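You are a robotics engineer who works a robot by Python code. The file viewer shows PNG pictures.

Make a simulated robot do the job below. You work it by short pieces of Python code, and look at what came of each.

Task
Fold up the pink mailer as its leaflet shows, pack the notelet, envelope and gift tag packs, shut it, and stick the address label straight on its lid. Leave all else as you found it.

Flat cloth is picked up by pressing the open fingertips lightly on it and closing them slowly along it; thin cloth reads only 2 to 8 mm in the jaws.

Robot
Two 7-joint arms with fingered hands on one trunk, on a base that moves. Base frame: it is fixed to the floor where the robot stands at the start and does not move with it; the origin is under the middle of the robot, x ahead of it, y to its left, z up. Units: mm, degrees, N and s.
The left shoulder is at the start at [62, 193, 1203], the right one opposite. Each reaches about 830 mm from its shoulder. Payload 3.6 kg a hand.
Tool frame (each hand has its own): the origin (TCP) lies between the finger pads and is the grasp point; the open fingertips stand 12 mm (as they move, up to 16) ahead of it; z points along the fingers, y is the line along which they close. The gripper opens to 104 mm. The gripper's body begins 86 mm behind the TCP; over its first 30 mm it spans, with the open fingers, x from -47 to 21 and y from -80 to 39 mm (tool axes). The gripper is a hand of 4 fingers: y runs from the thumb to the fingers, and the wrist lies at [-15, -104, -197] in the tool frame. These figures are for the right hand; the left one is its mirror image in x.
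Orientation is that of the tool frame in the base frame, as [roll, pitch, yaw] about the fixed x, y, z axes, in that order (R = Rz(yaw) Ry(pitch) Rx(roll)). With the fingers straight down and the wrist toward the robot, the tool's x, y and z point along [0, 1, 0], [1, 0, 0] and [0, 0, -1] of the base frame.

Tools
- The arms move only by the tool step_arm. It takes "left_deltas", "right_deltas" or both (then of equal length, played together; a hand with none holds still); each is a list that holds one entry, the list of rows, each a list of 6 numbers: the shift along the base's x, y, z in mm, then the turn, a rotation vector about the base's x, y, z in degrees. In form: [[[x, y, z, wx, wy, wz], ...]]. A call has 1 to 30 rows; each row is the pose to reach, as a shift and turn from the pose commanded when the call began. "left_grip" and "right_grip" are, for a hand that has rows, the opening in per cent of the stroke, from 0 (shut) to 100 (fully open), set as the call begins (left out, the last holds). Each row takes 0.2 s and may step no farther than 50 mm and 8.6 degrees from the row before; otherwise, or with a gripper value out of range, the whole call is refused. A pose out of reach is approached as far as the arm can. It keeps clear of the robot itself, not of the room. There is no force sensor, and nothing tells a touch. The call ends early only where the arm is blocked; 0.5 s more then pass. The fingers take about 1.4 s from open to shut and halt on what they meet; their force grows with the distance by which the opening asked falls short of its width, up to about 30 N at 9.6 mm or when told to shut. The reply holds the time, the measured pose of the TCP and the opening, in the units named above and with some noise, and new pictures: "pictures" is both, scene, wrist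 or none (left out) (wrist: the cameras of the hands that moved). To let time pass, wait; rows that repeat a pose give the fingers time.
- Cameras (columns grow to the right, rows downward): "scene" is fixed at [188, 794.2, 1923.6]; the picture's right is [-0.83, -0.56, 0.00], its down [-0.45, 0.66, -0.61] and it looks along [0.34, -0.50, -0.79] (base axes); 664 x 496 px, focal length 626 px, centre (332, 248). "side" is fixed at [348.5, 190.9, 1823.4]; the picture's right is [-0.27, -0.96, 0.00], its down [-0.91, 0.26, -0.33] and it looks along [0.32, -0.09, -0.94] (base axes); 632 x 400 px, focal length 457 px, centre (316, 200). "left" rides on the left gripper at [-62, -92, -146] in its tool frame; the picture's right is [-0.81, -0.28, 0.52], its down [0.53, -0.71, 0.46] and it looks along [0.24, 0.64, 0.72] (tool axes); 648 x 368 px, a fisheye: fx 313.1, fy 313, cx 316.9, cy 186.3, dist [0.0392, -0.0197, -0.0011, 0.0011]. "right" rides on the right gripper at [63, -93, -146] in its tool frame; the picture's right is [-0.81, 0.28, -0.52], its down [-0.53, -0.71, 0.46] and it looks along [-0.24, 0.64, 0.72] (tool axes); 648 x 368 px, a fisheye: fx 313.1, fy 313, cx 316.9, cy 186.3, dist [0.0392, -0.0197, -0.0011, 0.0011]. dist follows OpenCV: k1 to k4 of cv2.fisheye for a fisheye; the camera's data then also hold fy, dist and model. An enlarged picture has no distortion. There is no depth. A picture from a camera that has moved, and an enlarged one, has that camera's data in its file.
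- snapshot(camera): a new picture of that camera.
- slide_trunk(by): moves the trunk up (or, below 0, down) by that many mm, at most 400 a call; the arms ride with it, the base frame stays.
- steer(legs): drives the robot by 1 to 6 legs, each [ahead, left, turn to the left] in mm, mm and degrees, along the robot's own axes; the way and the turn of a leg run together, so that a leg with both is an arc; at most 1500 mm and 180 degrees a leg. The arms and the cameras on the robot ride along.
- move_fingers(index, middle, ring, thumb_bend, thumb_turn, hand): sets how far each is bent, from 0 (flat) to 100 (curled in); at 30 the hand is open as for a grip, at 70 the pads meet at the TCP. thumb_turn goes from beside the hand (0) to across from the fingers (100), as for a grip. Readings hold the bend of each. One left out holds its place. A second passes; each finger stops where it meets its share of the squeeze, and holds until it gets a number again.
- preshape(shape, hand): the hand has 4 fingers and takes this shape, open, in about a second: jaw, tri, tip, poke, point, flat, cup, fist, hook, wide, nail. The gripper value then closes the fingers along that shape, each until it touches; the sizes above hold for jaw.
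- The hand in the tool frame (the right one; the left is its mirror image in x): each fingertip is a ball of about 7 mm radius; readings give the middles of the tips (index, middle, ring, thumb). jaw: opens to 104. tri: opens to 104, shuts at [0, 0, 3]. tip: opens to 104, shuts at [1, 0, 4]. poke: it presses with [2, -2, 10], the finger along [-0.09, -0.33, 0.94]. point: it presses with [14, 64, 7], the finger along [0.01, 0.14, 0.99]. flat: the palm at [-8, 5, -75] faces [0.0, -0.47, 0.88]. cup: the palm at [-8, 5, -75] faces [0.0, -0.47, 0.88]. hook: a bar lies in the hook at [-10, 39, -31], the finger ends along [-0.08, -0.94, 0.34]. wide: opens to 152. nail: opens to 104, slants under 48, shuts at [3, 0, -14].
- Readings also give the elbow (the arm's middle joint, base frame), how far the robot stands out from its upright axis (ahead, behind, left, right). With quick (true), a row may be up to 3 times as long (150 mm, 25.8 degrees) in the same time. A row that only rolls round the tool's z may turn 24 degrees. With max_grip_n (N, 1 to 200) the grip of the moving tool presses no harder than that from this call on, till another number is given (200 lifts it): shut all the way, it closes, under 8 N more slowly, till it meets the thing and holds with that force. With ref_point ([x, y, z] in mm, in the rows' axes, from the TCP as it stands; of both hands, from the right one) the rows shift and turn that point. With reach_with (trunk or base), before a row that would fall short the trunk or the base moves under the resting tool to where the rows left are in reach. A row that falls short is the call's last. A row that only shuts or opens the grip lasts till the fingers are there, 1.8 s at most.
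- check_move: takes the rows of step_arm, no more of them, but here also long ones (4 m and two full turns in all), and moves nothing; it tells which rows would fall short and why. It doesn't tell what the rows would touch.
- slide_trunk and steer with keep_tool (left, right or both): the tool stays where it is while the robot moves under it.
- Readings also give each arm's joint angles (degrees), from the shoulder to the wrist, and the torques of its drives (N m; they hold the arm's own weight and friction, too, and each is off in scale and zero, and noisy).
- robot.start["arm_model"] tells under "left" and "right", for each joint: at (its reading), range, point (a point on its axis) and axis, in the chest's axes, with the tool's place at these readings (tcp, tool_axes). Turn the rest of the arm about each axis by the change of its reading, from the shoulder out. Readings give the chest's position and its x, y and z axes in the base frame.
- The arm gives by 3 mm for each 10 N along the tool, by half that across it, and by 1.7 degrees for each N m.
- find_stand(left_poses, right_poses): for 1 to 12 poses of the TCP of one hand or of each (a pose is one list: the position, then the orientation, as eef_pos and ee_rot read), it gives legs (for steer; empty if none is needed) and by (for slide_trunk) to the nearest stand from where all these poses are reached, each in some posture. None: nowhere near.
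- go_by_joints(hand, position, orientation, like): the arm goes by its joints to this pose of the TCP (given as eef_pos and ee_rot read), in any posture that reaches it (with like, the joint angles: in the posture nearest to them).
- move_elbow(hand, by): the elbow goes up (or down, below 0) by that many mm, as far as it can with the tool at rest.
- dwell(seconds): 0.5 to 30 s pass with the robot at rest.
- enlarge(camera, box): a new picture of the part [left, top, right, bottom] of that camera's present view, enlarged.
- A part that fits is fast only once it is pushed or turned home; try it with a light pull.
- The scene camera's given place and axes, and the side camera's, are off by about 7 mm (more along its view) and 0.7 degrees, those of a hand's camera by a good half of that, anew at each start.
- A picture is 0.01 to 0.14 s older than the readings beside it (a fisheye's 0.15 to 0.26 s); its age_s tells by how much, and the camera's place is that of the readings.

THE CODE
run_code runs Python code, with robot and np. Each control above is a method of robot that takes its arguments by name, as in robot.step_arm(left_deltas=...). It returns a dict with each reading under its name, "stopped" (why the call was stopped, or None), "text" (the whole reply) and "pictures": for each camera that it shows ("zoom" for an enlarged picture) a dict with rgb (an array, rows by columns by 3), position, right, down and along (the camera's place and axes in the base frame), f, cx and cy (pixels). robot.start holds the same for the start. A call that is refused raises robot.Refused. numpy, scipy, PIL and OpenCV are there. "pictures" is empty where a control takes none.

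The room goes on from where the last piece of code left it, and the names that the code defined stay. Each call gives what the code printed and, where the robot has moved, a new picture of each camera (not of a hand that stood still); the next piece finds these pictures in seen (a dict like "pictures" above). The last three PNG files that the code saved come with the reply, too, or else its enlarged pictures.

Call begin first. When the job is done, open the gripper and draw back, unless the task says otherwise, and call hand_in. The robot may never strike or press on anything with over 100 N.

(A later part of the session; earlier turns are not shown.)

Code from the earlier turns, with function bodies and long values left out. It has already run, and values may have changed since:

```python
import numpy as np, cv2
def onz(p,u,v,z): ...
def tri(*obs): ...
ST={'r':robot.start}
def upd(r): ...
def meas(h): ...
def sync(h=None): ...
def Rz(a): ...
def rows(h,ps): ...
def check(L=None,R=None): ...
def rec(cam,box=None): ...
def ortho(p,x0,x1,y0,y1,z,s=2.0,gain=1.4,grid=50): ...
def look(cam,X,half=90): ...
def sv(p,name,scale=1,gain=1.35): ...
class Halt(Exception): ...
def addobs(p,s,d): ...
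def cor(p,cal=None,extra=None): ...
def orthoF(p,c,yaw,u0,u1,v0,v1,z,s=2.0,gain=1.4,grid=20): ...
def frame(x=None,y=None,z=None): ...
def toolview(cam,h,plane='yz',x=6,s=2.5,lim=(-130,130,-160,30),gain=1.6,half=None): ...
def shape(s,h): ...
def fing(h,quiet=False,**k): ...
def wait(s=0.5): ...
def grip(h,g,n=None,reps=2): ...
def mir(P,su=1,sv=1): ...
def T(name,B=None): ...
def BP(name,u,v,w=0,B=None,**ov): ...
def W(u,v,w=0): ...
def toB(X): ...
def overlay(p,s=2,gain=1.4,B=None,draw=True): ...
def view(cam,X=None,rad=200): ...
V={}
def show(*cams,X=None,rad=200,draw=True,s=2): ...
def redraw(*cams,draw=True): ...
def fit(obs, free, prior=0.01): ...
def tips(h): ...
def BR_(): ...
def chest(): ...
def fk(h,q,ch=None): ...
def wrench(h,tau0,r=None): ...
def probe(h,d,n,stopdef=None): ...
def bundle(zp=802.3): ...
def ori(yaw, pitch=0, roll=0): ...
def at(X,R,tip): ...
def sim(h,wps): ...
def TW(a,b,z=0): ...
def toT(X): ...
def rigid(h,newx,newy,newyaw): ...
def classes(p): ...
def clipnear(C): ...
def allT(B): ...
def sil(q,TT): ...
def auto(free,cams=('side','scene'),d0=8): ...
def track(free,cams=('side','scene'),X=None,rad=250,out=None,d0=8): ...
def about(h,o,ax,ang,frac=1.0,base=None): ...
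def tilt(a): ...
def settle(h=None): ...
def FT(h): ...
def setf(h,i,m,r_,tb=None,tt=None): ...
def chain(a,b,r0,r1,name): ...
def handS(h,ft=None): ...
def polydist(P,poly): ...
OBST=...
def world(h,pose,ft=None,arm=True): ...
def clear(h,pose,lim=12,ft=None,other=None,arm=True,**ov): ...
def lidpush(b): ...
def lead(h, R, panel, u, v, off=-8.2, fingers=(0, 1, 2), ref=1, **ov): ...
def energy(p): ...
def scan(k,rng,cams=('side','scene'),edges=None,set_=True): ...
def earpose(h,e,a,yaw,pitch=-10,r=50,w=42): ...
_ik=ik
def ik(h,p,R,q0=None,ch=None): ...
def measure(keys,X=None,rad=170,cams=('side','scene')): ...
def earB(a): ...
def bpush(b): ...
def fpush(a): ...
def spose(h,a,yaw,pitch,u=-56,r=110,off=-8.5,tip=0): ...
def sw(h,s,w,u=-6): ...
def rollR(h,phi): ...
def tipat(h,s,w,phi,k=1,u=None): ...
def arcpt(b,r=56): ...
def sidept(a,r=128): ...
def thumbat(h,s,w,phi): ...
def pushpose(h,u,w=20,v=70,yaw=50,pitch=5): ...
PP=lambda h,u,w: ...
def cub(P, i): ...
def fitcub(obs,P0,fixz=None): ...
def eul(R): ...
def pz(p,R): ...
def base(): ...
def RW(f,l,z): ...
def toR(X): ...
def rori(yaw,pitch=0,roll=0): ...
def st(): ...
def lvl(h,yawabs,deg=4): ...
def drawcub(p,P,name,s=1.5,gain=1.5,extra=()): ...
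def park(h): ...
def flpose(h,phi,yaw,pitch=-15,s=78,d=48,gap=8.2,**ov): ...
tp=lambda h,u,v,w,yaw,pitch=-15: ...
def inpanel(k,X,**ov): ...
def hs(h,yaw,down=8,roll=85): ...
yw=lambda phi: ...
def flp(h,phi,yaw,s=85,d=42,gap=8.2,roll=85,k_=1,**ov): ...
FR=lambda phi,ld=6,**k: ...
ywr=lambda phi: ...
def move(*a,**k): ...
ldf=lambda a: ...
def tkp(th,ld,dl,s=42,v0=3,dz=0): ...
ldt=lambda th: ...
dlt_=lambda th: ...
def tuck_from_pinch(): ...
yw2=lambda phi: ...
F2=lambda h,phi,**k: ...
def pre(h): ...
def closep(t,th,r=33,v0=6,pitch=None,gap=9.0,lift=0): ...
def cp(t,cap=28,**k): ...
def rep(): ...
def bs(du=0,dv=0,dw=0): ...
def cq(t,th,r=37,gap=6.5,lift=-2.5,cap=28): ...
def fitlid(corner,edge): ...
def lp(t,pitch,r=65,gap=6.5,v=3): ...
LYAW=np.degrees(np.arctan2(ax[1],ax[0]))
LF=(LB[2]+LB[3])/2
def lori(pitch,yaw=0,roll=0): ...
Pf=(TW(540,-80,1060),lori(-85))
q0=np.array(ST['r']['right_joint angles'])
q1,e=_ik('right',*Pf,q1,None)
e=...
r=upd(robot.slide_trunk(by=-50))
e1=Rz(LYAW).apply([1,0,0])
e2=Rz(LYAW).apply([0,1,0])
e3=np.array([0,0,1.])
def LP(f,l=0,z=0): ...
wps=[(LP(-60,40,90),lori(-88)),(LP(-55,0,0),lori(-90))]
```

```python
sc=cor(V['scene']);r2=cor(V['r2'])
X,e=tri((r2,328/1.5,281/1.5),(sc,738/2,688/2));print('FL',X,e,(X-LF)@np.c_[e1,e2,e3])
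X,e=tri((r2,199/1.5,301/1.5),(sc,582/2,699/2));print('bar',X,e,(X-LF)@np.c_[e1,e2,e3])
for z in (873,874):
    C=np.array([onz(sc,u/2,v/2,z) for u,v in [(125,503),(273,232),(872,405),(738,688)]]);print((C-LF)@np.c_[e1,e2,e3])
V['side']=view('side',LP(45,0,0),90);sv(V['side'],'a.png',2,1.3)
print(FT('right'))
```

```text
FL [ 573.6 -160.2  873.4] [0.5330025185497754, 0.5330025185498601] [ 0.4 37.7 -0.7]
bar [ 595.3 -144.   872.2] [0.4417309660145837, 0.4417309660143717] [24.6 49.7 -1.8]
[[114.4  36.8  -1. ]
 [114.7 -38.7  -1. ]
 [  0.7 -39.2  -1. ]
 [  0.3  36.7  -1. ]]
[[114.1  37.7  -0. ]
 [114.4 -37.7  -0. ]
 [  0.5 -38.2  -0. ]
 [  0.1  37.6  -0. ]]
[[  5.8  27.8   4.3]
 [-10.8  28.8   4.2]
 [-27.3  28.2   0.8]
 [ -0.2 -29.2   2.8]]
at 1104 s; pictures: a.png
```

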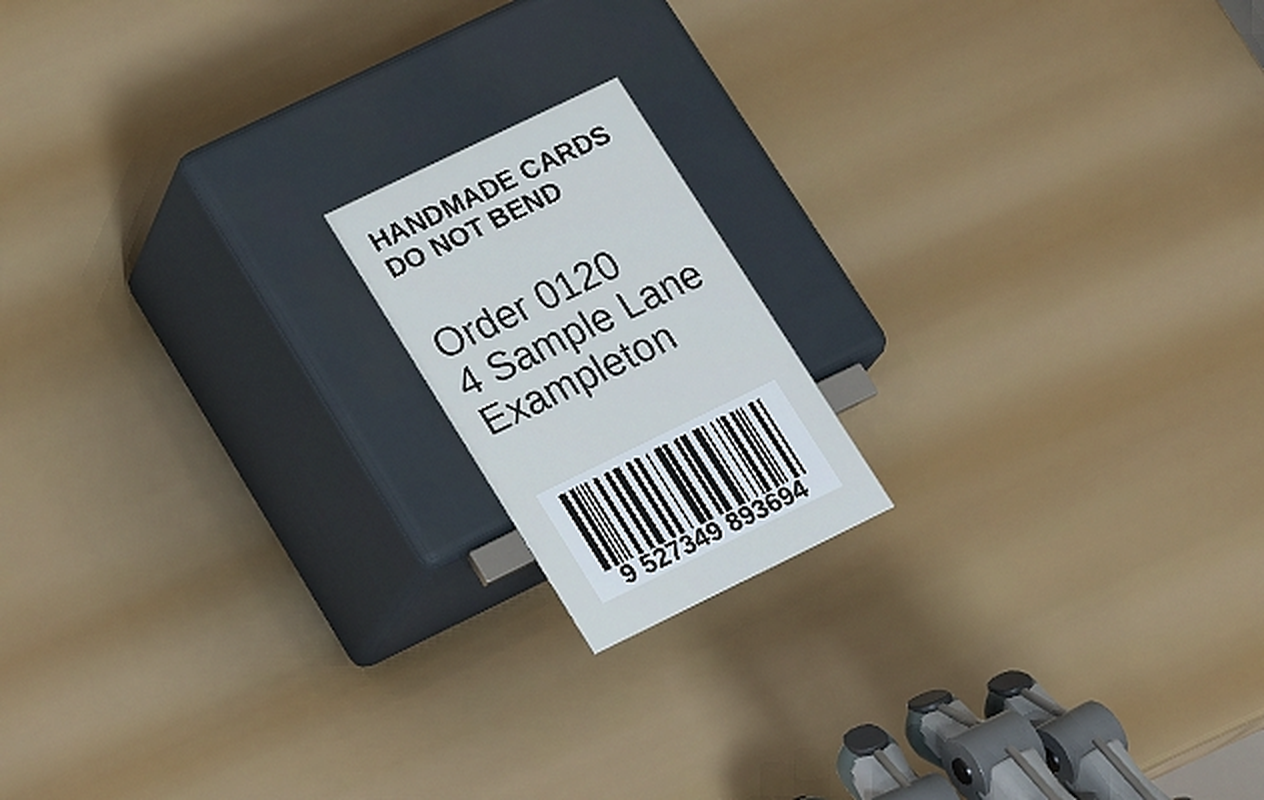

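```python
grip('right',0,8,reps=3);settle('right');print('jaw',FT('right'))
V['r2']=view('right',meas('right')[0],50);sv(V['r2'],'a.png',1.5,1.7)
grip('right',30,reps=3)
shape('tri','right');grip('right',0,8,reps=3);settle('right');print('tri',FT('right'))
V['r2']=view('right',meas('right')[0],50);sv(V['r2'],'b.png',1.5,1.7)
V['scene']=view('scene',meas('right')[0],70);sv(V['scene'],'c.png',2,1.5);st()
```

```text
right w 0.1 [70.0, 71.0, 71.0, 70.0, 100.0] [[6.2, 4.3, 4.4], [-10.4, 2.4, 3.1], [-27.4, 4.4, 0.1], [0.1, -4.5, 3.5]] 
right [70.0, 71.0, 71.0, 70.0, 100.0] [[6.2, 4.3, 4.4], [-10.0, 2.1, 3.8], [-27.4, 4.4, 0.1], [0.5, -3.5, 1.7]]
jaw [[  6.2   4.3   4.4]
 [-10.    2.1   3.8]
 [-27.4   4.4   0.1]
 [  0.5  -3.5   1.7]]
right w 30.7 [58.0, 58.0, 58.0, 59.0, 100.0] [[5.9, 22.7, 4.0], [-10.6, 22.8, 4.8], [-28.5, 23.3, 0.4], [0.0, -24.0, 3.2]] 
tri [32.0, 30.0, 92.0, 35.0, 98.0] [[8.0, 56.1, 4.6], [-9.1, 58.4, 4.2], [-25.8, -6.7, -49.8], [0.1, -59.4, 2.4]] 96.8
right w 20.8 [36.0, 71.0, 95.0, 74.0, 100.0] [[7.7, 48.0, 5.6], [-8.3, 3.7, 5.0], [-25.1, -7.3, -56.1], [-0.1, -5.6, 4.2]] 
right [71.0, 72.0, 99.0, 71.0, 100.0] [[9.3, 4.3, 3.7], [-9.2, 0.6, 2.8], [-24.6, -6.6, -60.8], [1.2, -5.5, 1.7]]
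tri [[  9.3   4.3   3.7]
 [ -9.2   0.6   2.8]
 [-24.6  -6.6 -60.8]
 [  1.2  -5.5   1.7]]
base T [ 91. 112.] [73.6, 124.3, 8.3] chest [  55.    1. 1168.] pitch 28.9 out [580.0, 260.0, 500.0, 472.0] travel [-392.0, 144.0] 
   left tcp T [625. 299. 929.] elbow T [241. 534. 960.]
   right tcp T [ 491. -281.  872.] elbow T [  50. -248.  916.]
at 1122 s; pictures: scene, right, side, a.png, b.png, c.png
```

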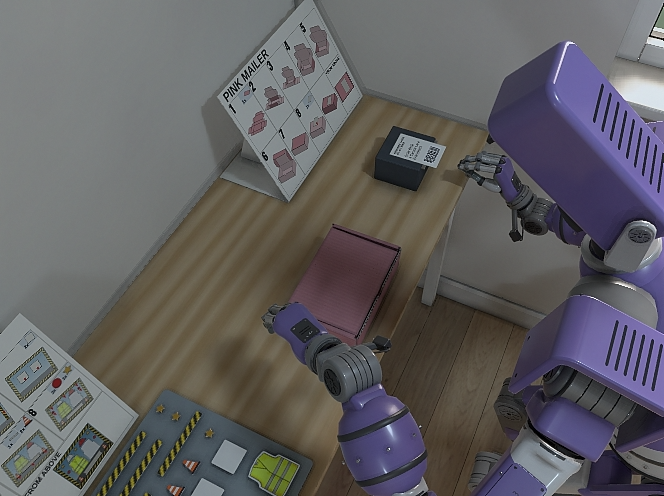

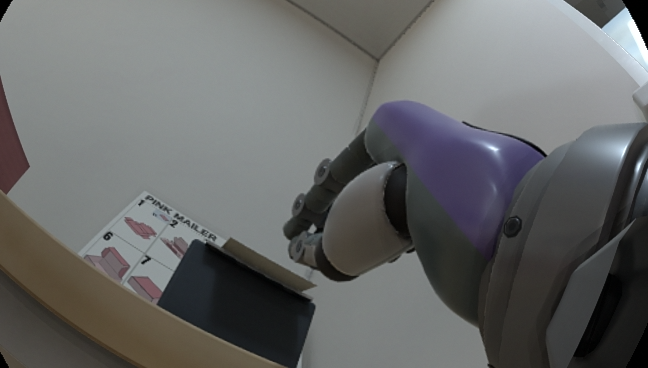

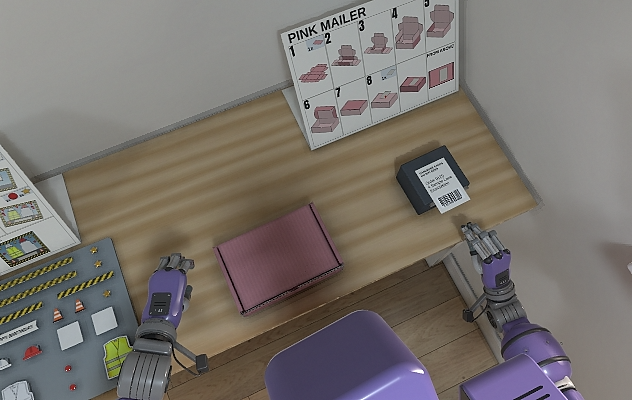

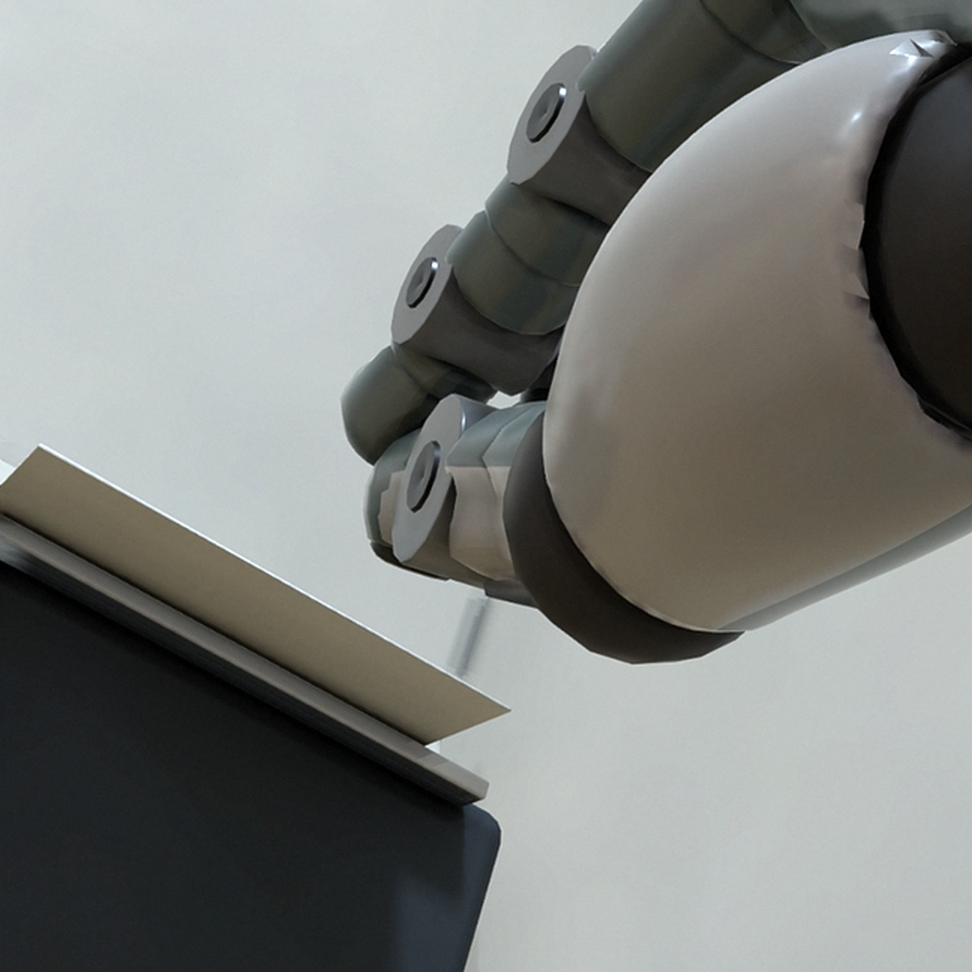

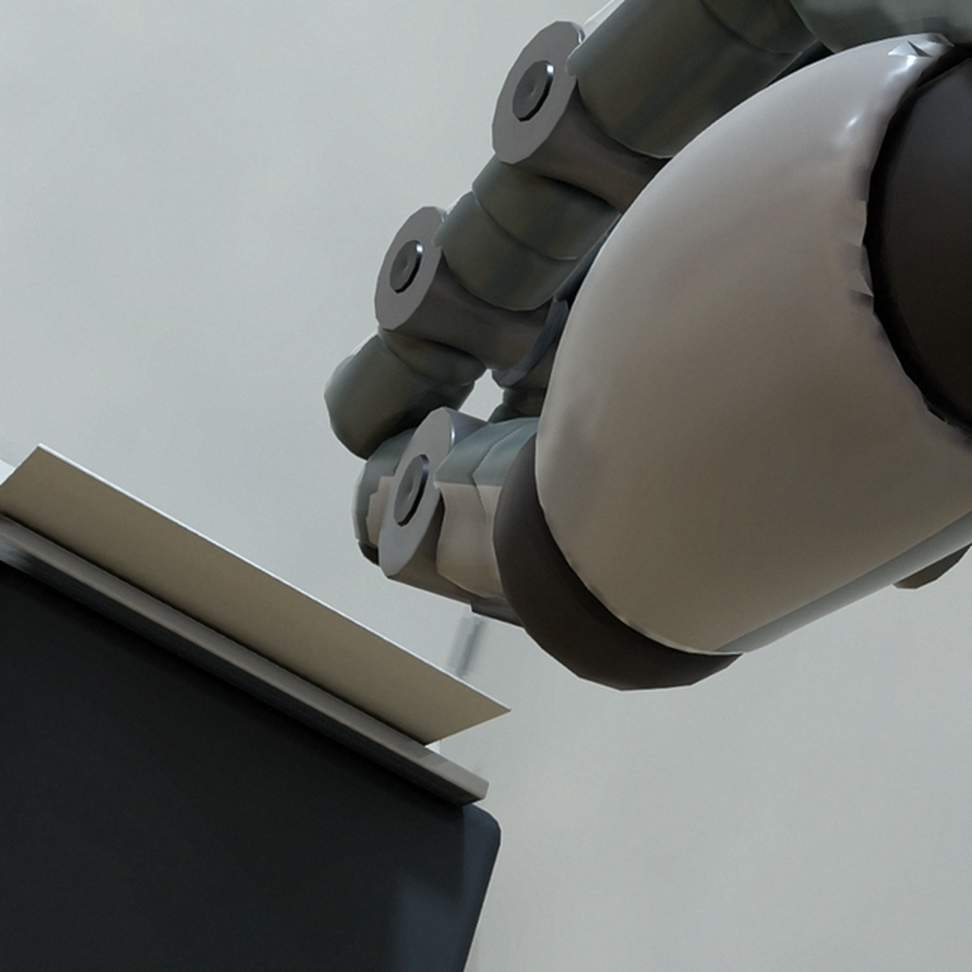

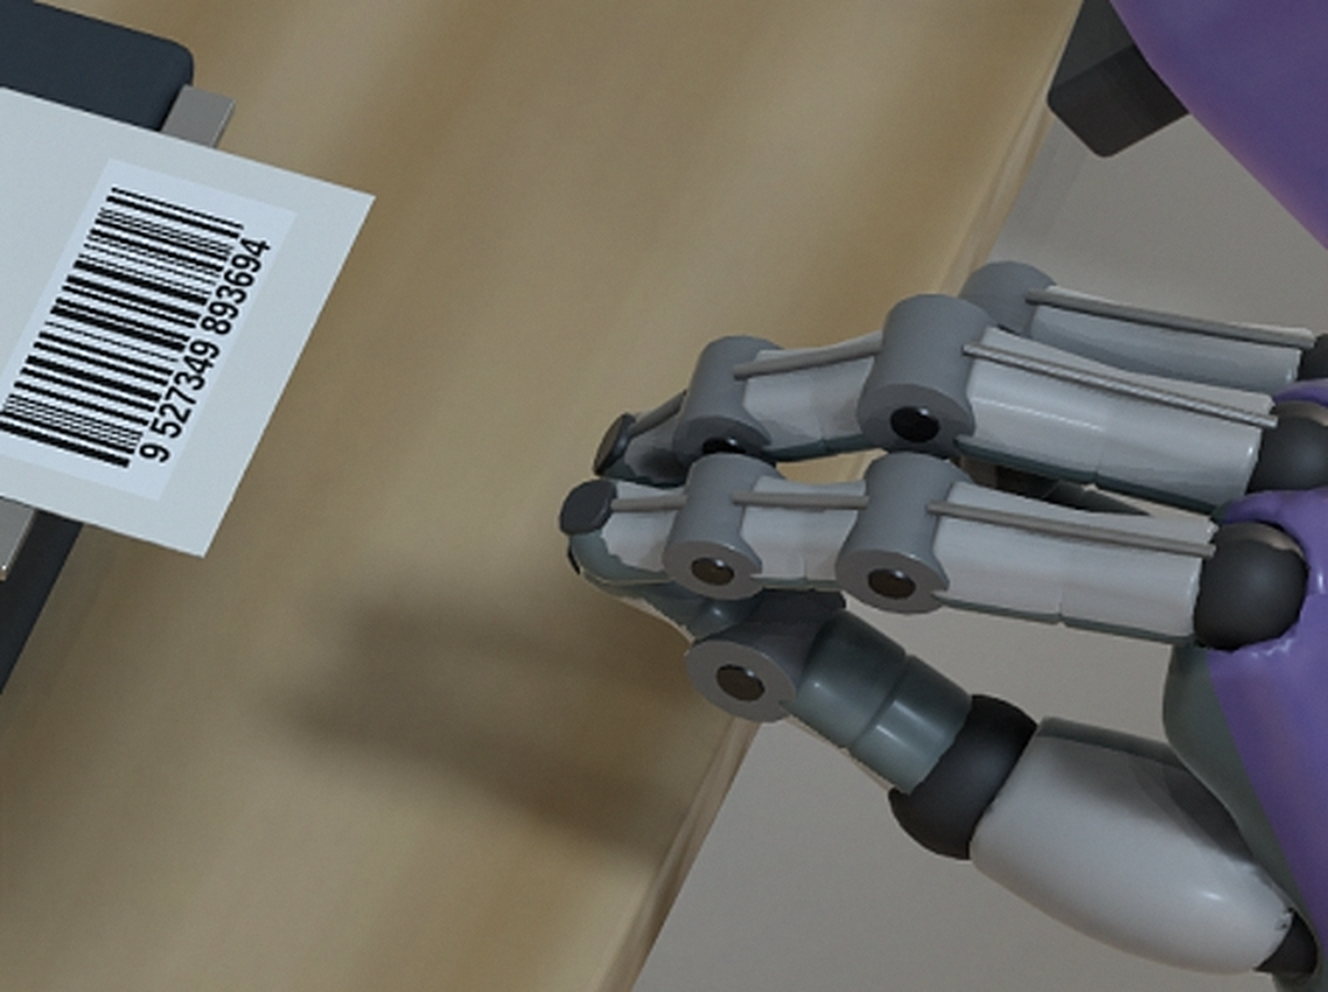

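```python
p,R=meas('right')
for nm,a,b in [('IP',(411,489),(740,683)),('MCP',(610,585),(962,775))]:
    X,e=tri((cor(V['r2']),a[0]/1.5,a[1]/1.5),(cor(V['scene']),b[0]/2,b[1]/2));print(nm,R.inv().apply(X-p),e)
grip('right',14,8,reps=3);settle('right')
OBST['dispenser']=((569,689.6),(-339.7,-215.3),(797.7,874))
Rg=lori(-90)
move(R=[(LP(-14,0,0),Rg)],step=12);wait(0.6)
print((tips('right')-LF)@np.c_[e1,e2,e3])
V['r2']=view('right',LP(0,0,0),45);sv(V['r2'],'a.png',1.5,1.7)
V['scene']=view('scene',LP(0,0,0),70);sv(V['scene'],'b.png',2,1.5)
V['left']=view('left',LP(10,0,0),70);sv(V['left'],'c.png',1.5,1.5)
```

```text
IP [ 12.8 -17.4 -16.8] [0.7436118229709338, 0.7436118229707267]
MCP [  4.6 -32.  -47. ] [2.158280858597435, 2.158280858597483]
right w 13.4 [64.0, 64.0, 95.0, 64.0, 100.0] [[7.7, 13.8, 5.0], [-9.4, 13.8, 3.9], [-25.0, -6.2, -55.0], [0.5, -15.0, 3.3]] 
right [64.0, 64.0, 95.0, 64.0, 100.0] [[7.7, 13.8, 5.0], [-9.4, 13.8, 3.9], [-25.0, -6.2, -55.0], [0.5, -15.0, 3.3]]
right [ 564.2 -199.8  873. ] err [-2.  0. -1.] rot err [-0.   0.2 -0.1] w 13.4
[[-11.3   8.7  13.1]
 [-12.5  -8.4  13.1]
 [-71.4 -23.9  -6.9]
 [-13.    1.5 -15.7]]
at 1126 s; pictures: scene, right, side, a.png, b.png, c.png
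```

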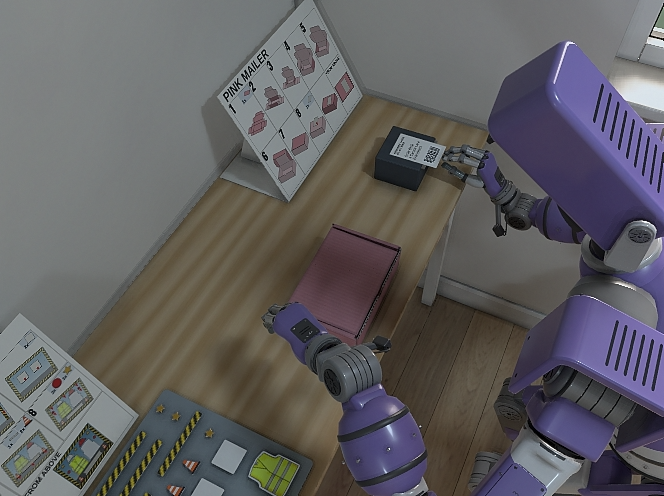

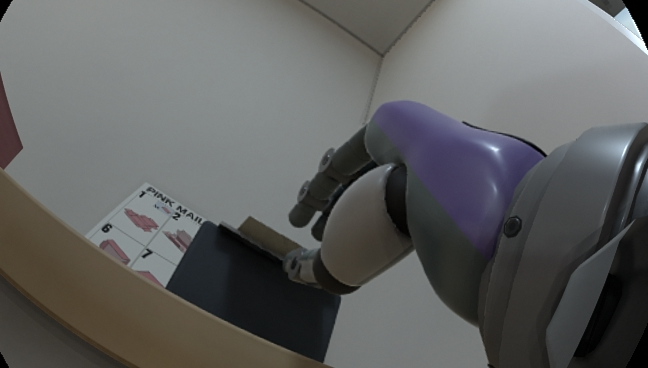

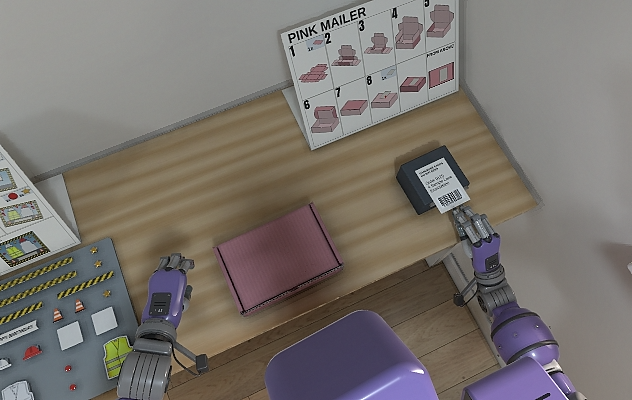

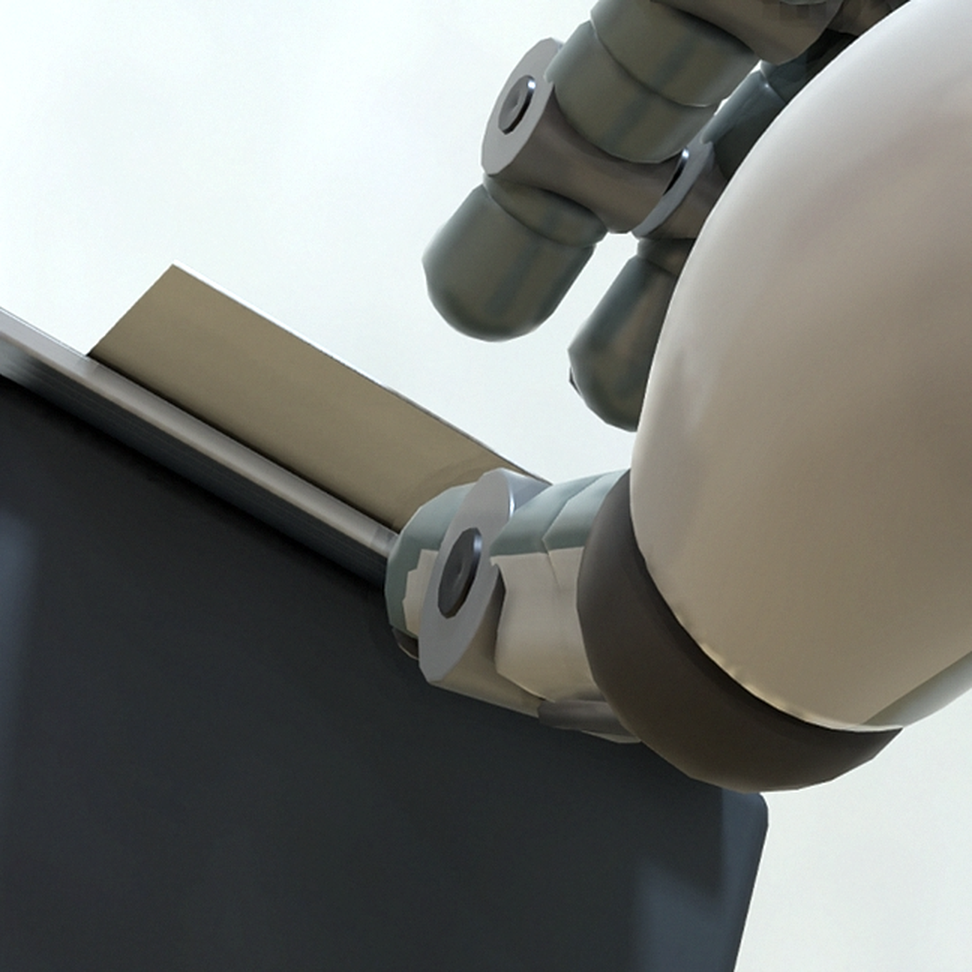

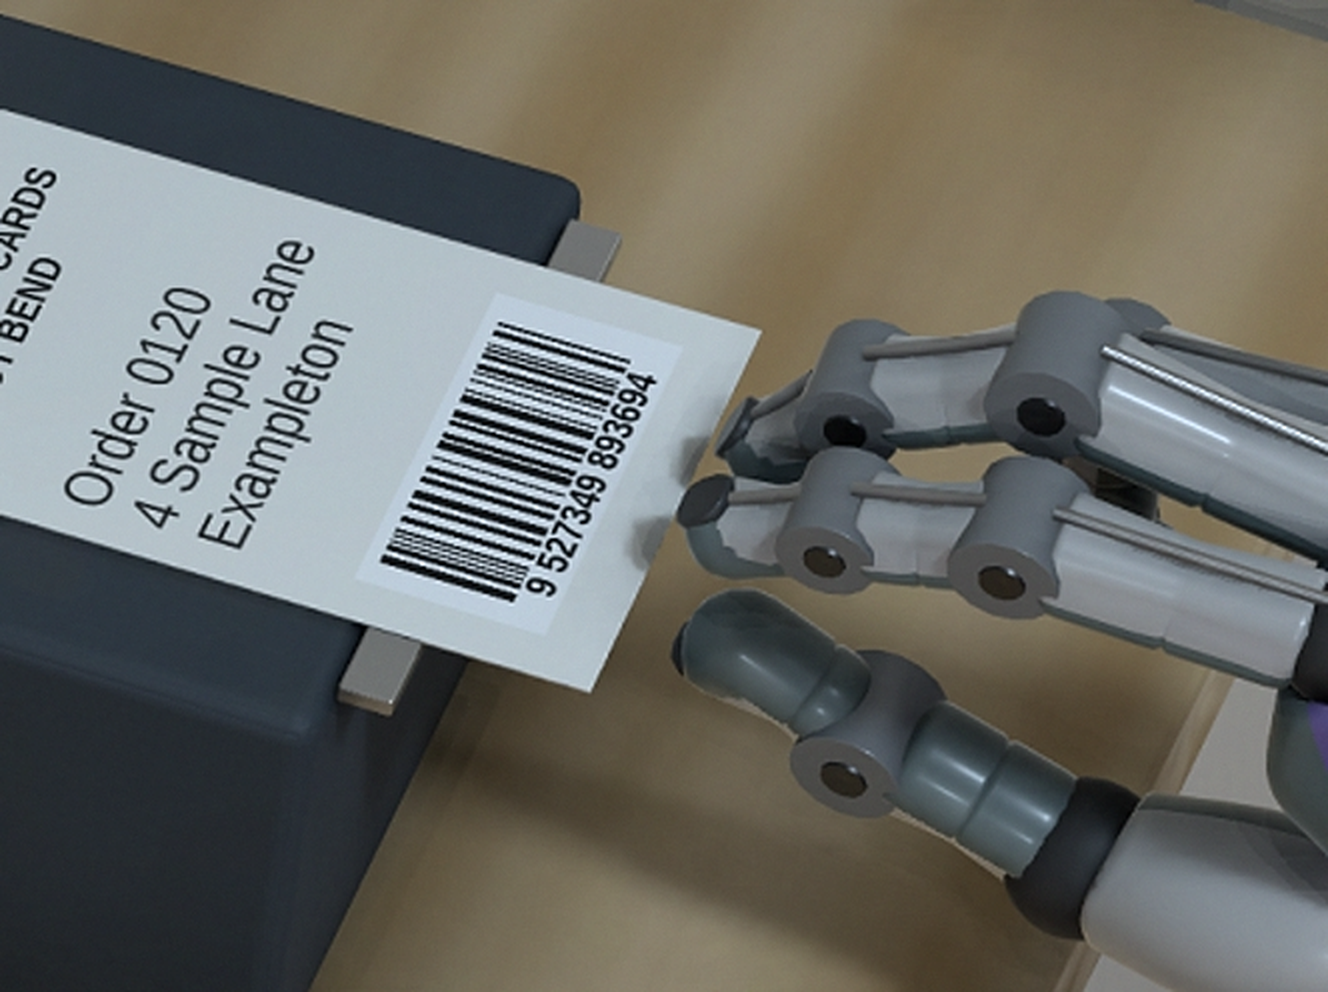

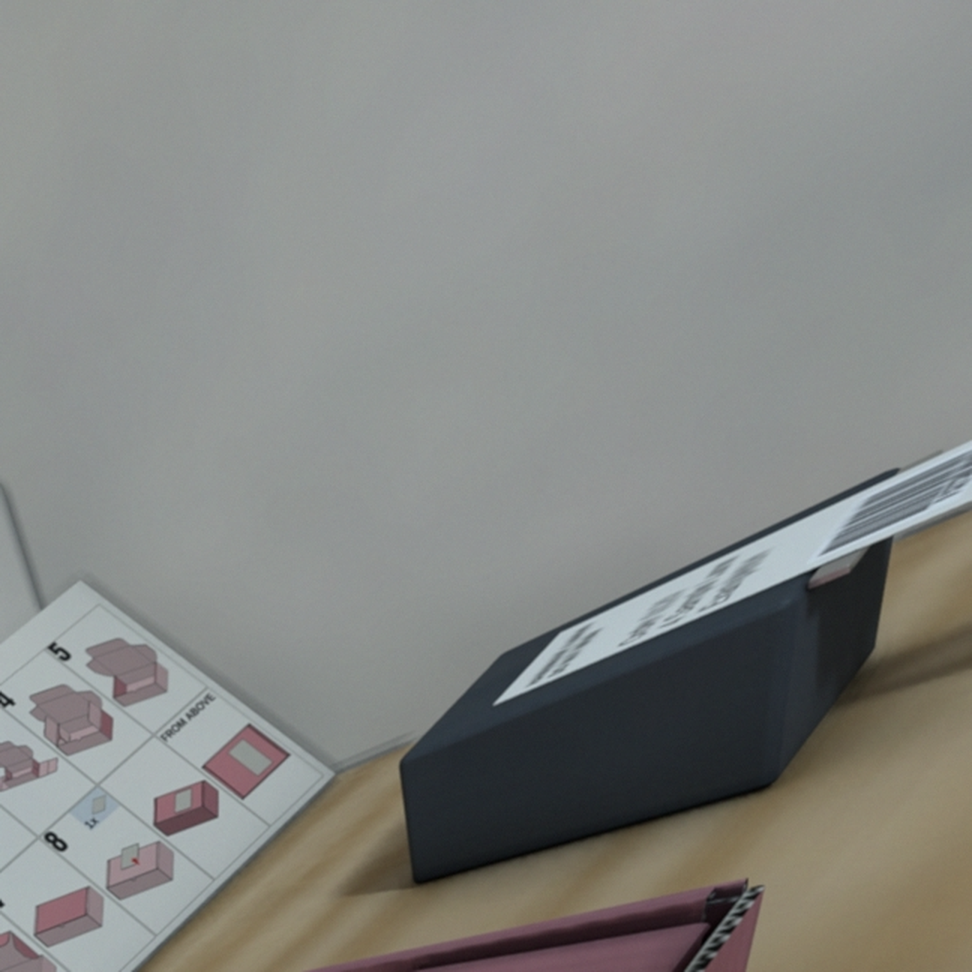

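```python
move(R=[(LP(9,0,0.7),Rg)],step=6);wait(0.8)
print((tips('right')-LF)@np.c_[e1,e2,e3])
V['r2']=view('right',LP(10,0,0),45);sv(V['r2'],'a.png',1.5,1.7)
V['scene']=view('scene',LP(10,0,0),70);sv(V['scene'],'b.png',2,1.5)
```

```text
right [ 586.5 -195.5  873.6] err [-2.3  0.2 -1.1] rot err [-0.   0.1 -0.2] w 13.4
[[ 11.6   8.4  13.4]
 [ 10.5  -8.7  13.4]
 [-48.5 -24.3  -6.5]
 [  9.9   1.2 -15.4]]
at 1128 s; pictures: scene, right, side, a.png, b.png
```

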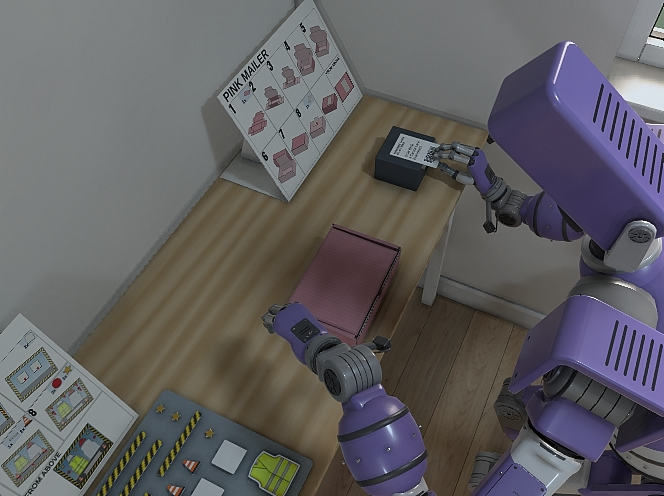

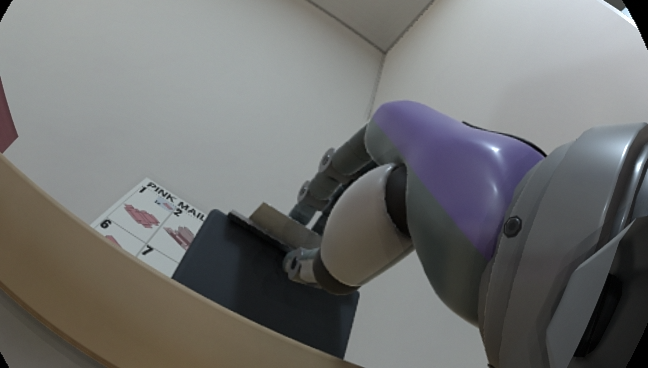

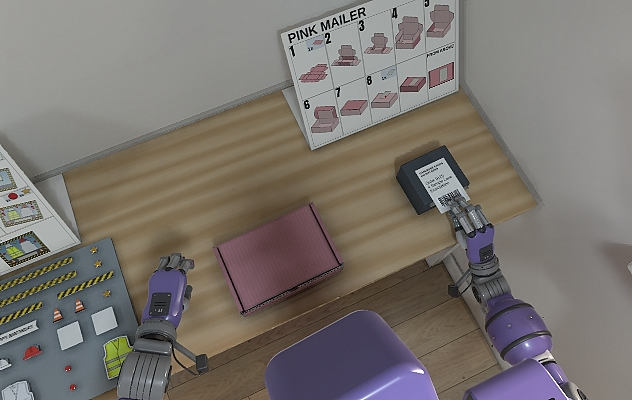

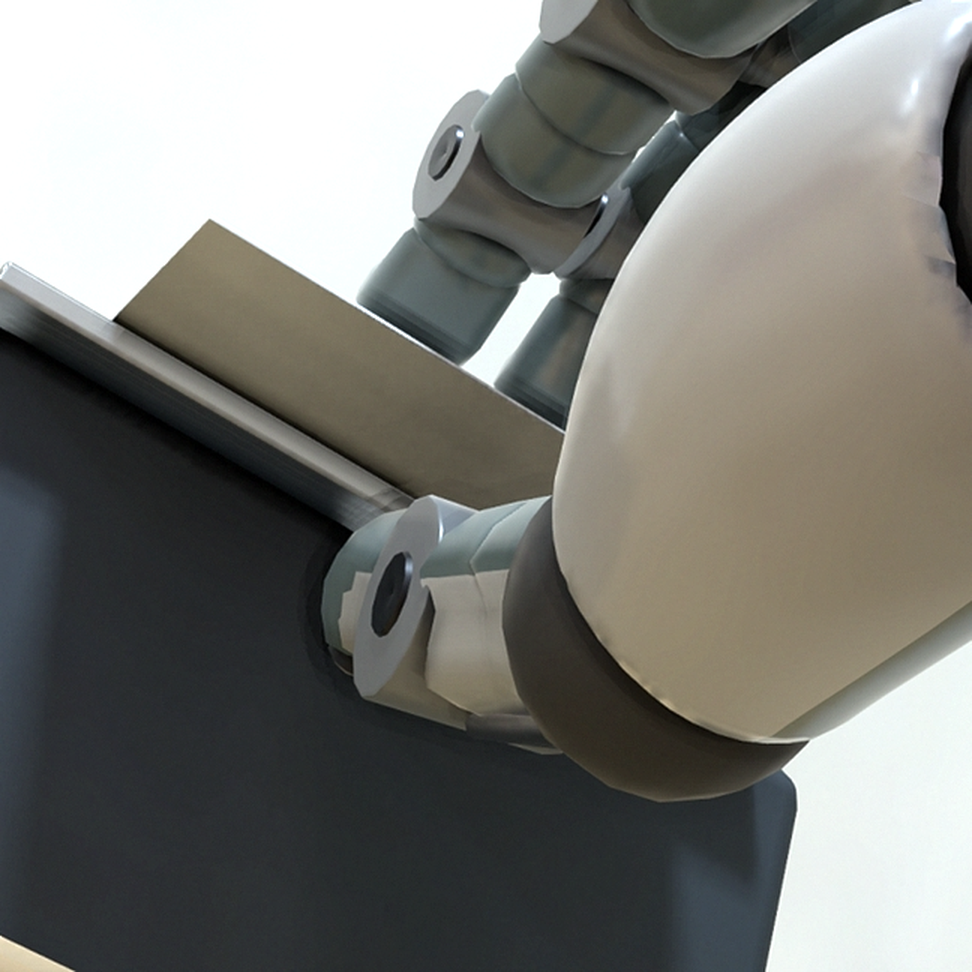

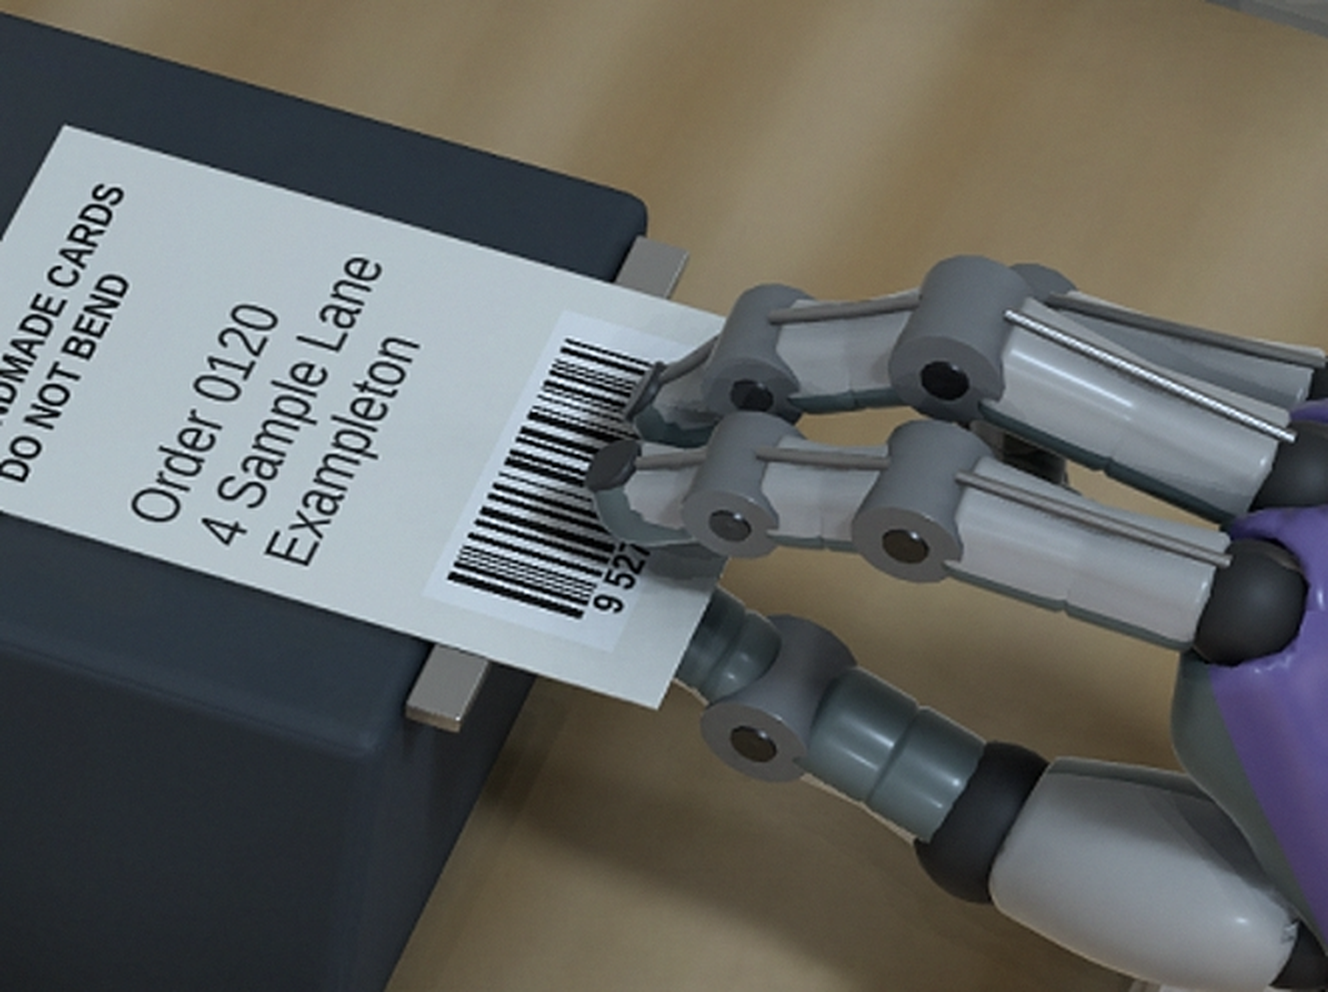

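```python
move(R=[(LP(10.5,-0.5,1.0),Rg)],step=3);wait(0.5)
grip('right',0,7,reps=3);settle('right');wait(0.5)
print((tips('right')-LF)@np.c_[e1,e2,e3])
V['r2']=view('right',LP(10,0,0),45);sv(V['r2'],'a.png',1.5,1.7)
V['scene']=view('scene',LP(40,0,0),80);sv(V['scene'],'b.png',2,1.5)
V['left']=view('left',LP(50,0,0),70);sv(V['left'],'c.png',1.5,1.5)
```

```text
right [ 588.  -195.4  872.1] err [-2.4  0.6 -2.9] rot err [-0.   0.2 -0.2] w 13.4
right w 2.1 [70.0, 70.0, 98.0, 72.0, 100.0] [[9.0, 7.1, 3.8], [-7.8, 7.0, 4.0], [-24.4, -6.3, -60.1], [0.3, -5.3, 2.6]] 
right [70.0, 70.0, 100.0, 71.0, 100.0] [[9.0, 7.1, 3.8], [-7.8, 7.0, 4.0], [-24.7, -4.1, -65.1], [0.3, -5.3, 2.6]]
[[ 12.7   8.9   6.5]
 [ 12.9  -7.9   6.4]
 [-56.3 -24.8  -4.5]
 [ 11.5   0.2  -5.9]]
at 1133 s; pictures: scene, right, side, a.png, b.png, c.png
```

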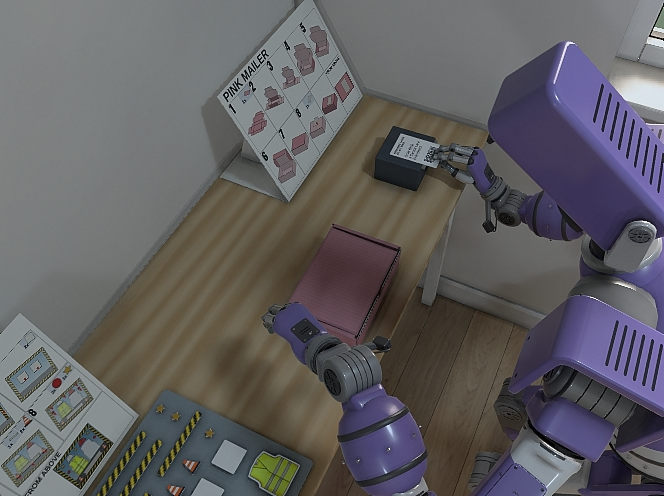

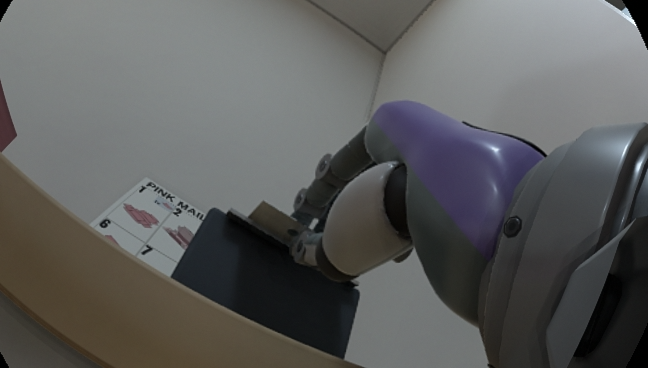

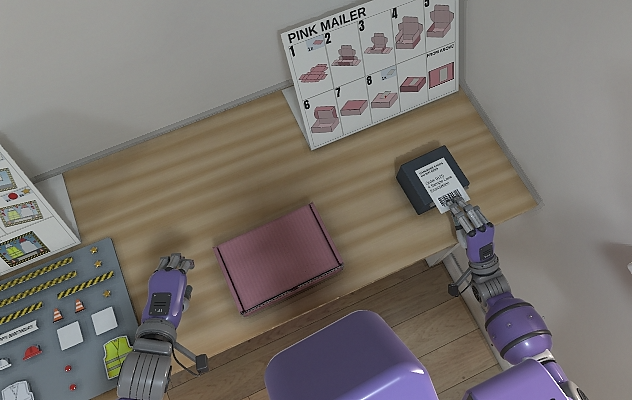

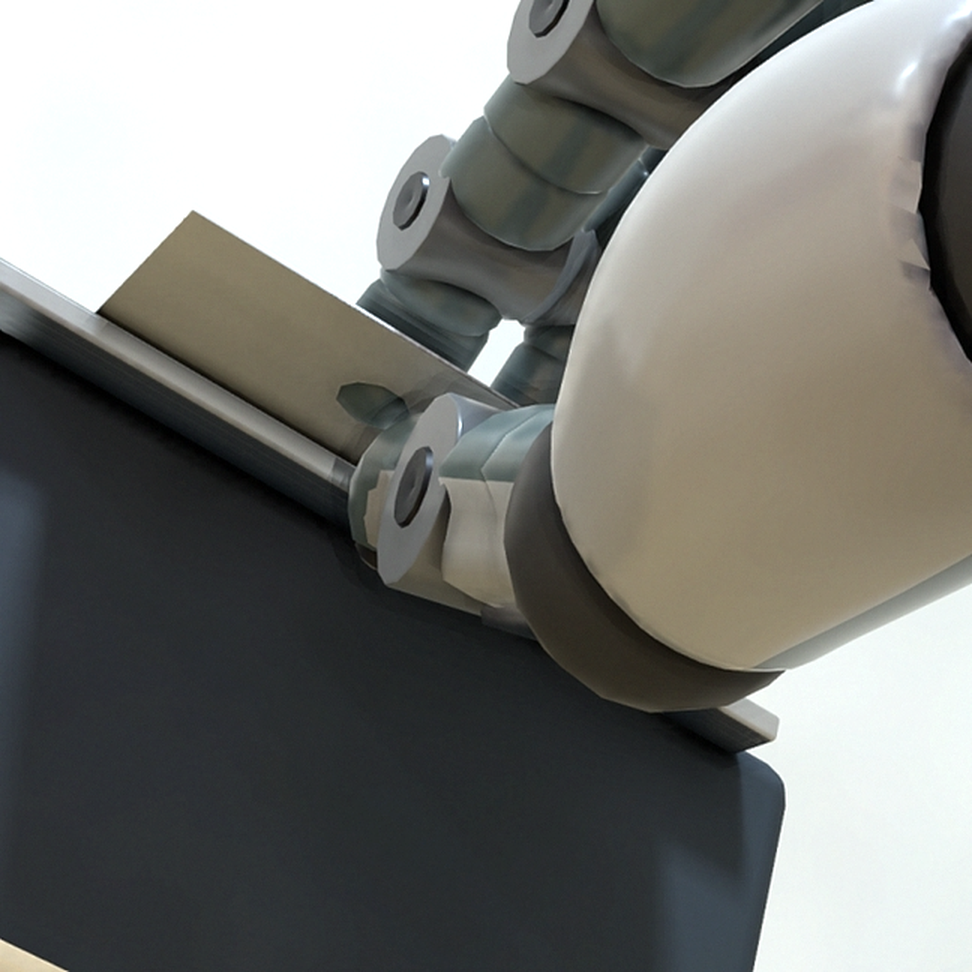

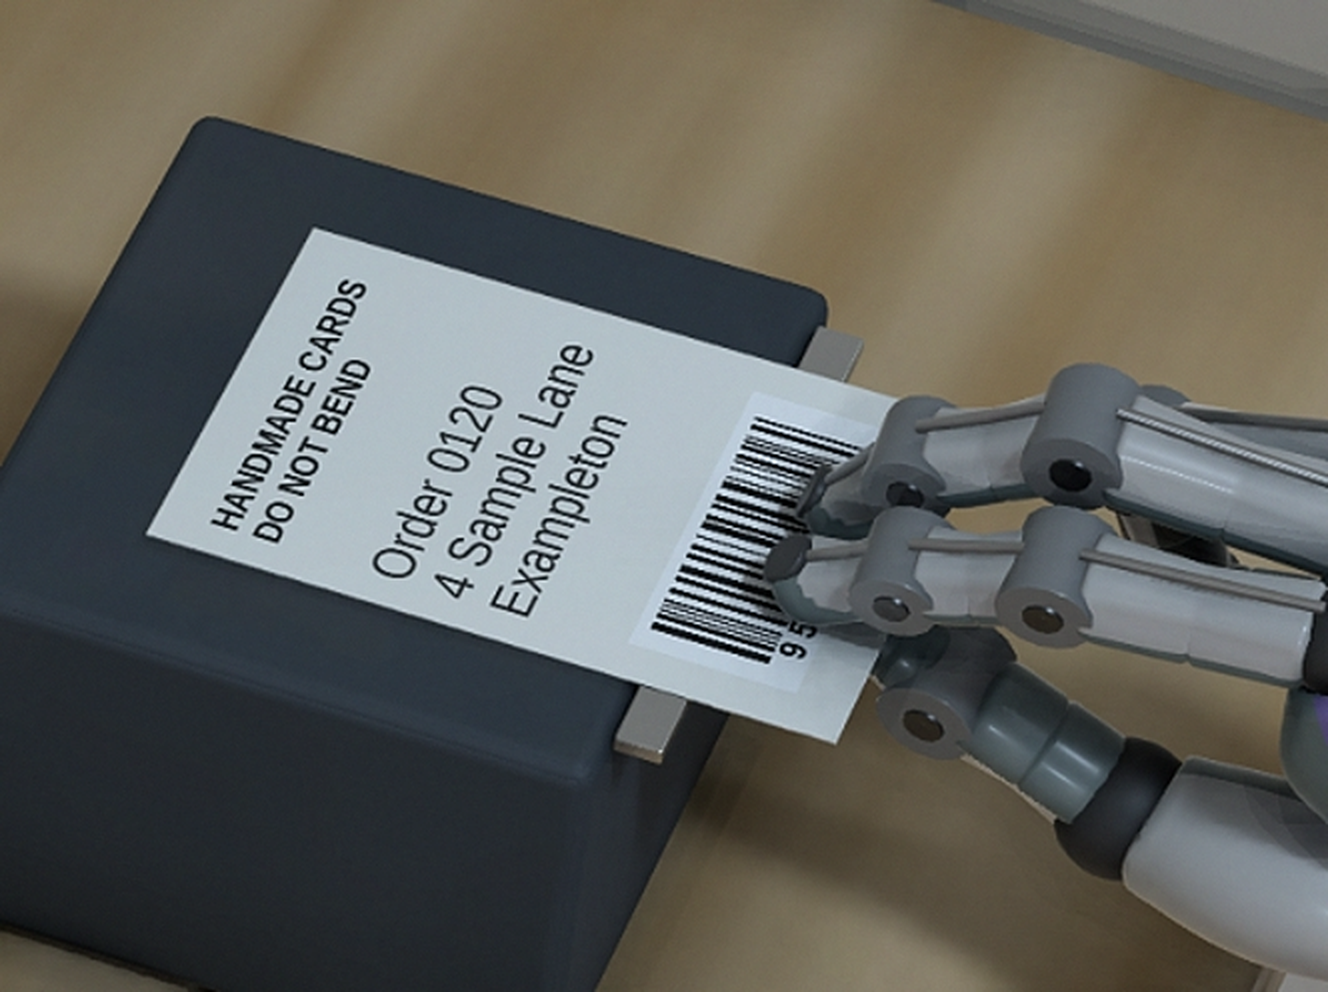

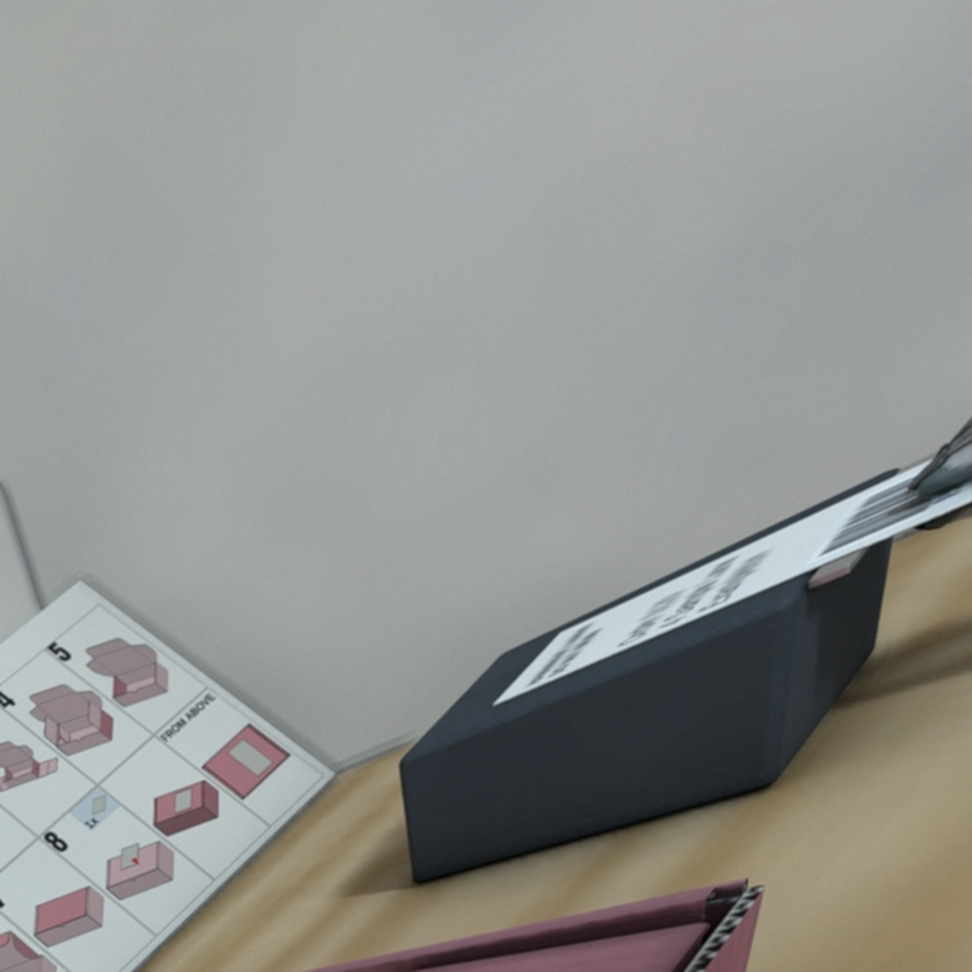

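```python
def labshots(X=None):
    X=meas('right')[0]+40*e1 if X is None else X
    V['r2']=view('right',meas('right')[0],50);sv(V['r2'],'a.png',1.5,1.7)
    V['scene']=view('scene',X,85);sv(V['scene'],'b.png',2,1.5)
    V['left']=view('left',X,80);sv(V['left'],'c.png',1.5,1.5)
    print(FT('right'))
move(R=[(LP(4.5,-0.5,3.0),Rg)],step=1.5);wait(0.8)
labshots(LP(40,0,0))
```

```text
right [ 584.  -196.4  873.9] err [-0.5  0.6 -3.1] rot err [-0.   0.2 -0.2] w 1.7
[[  9.5   6.6   3.6]
 [ -8.    6.6   3.4]
 [-24.7  -4.1 -65.1]
 [  0.3  -5.3   2.6]]
at 1135 s; pictures: scene, right, side, a.png, b.png, c.png
```

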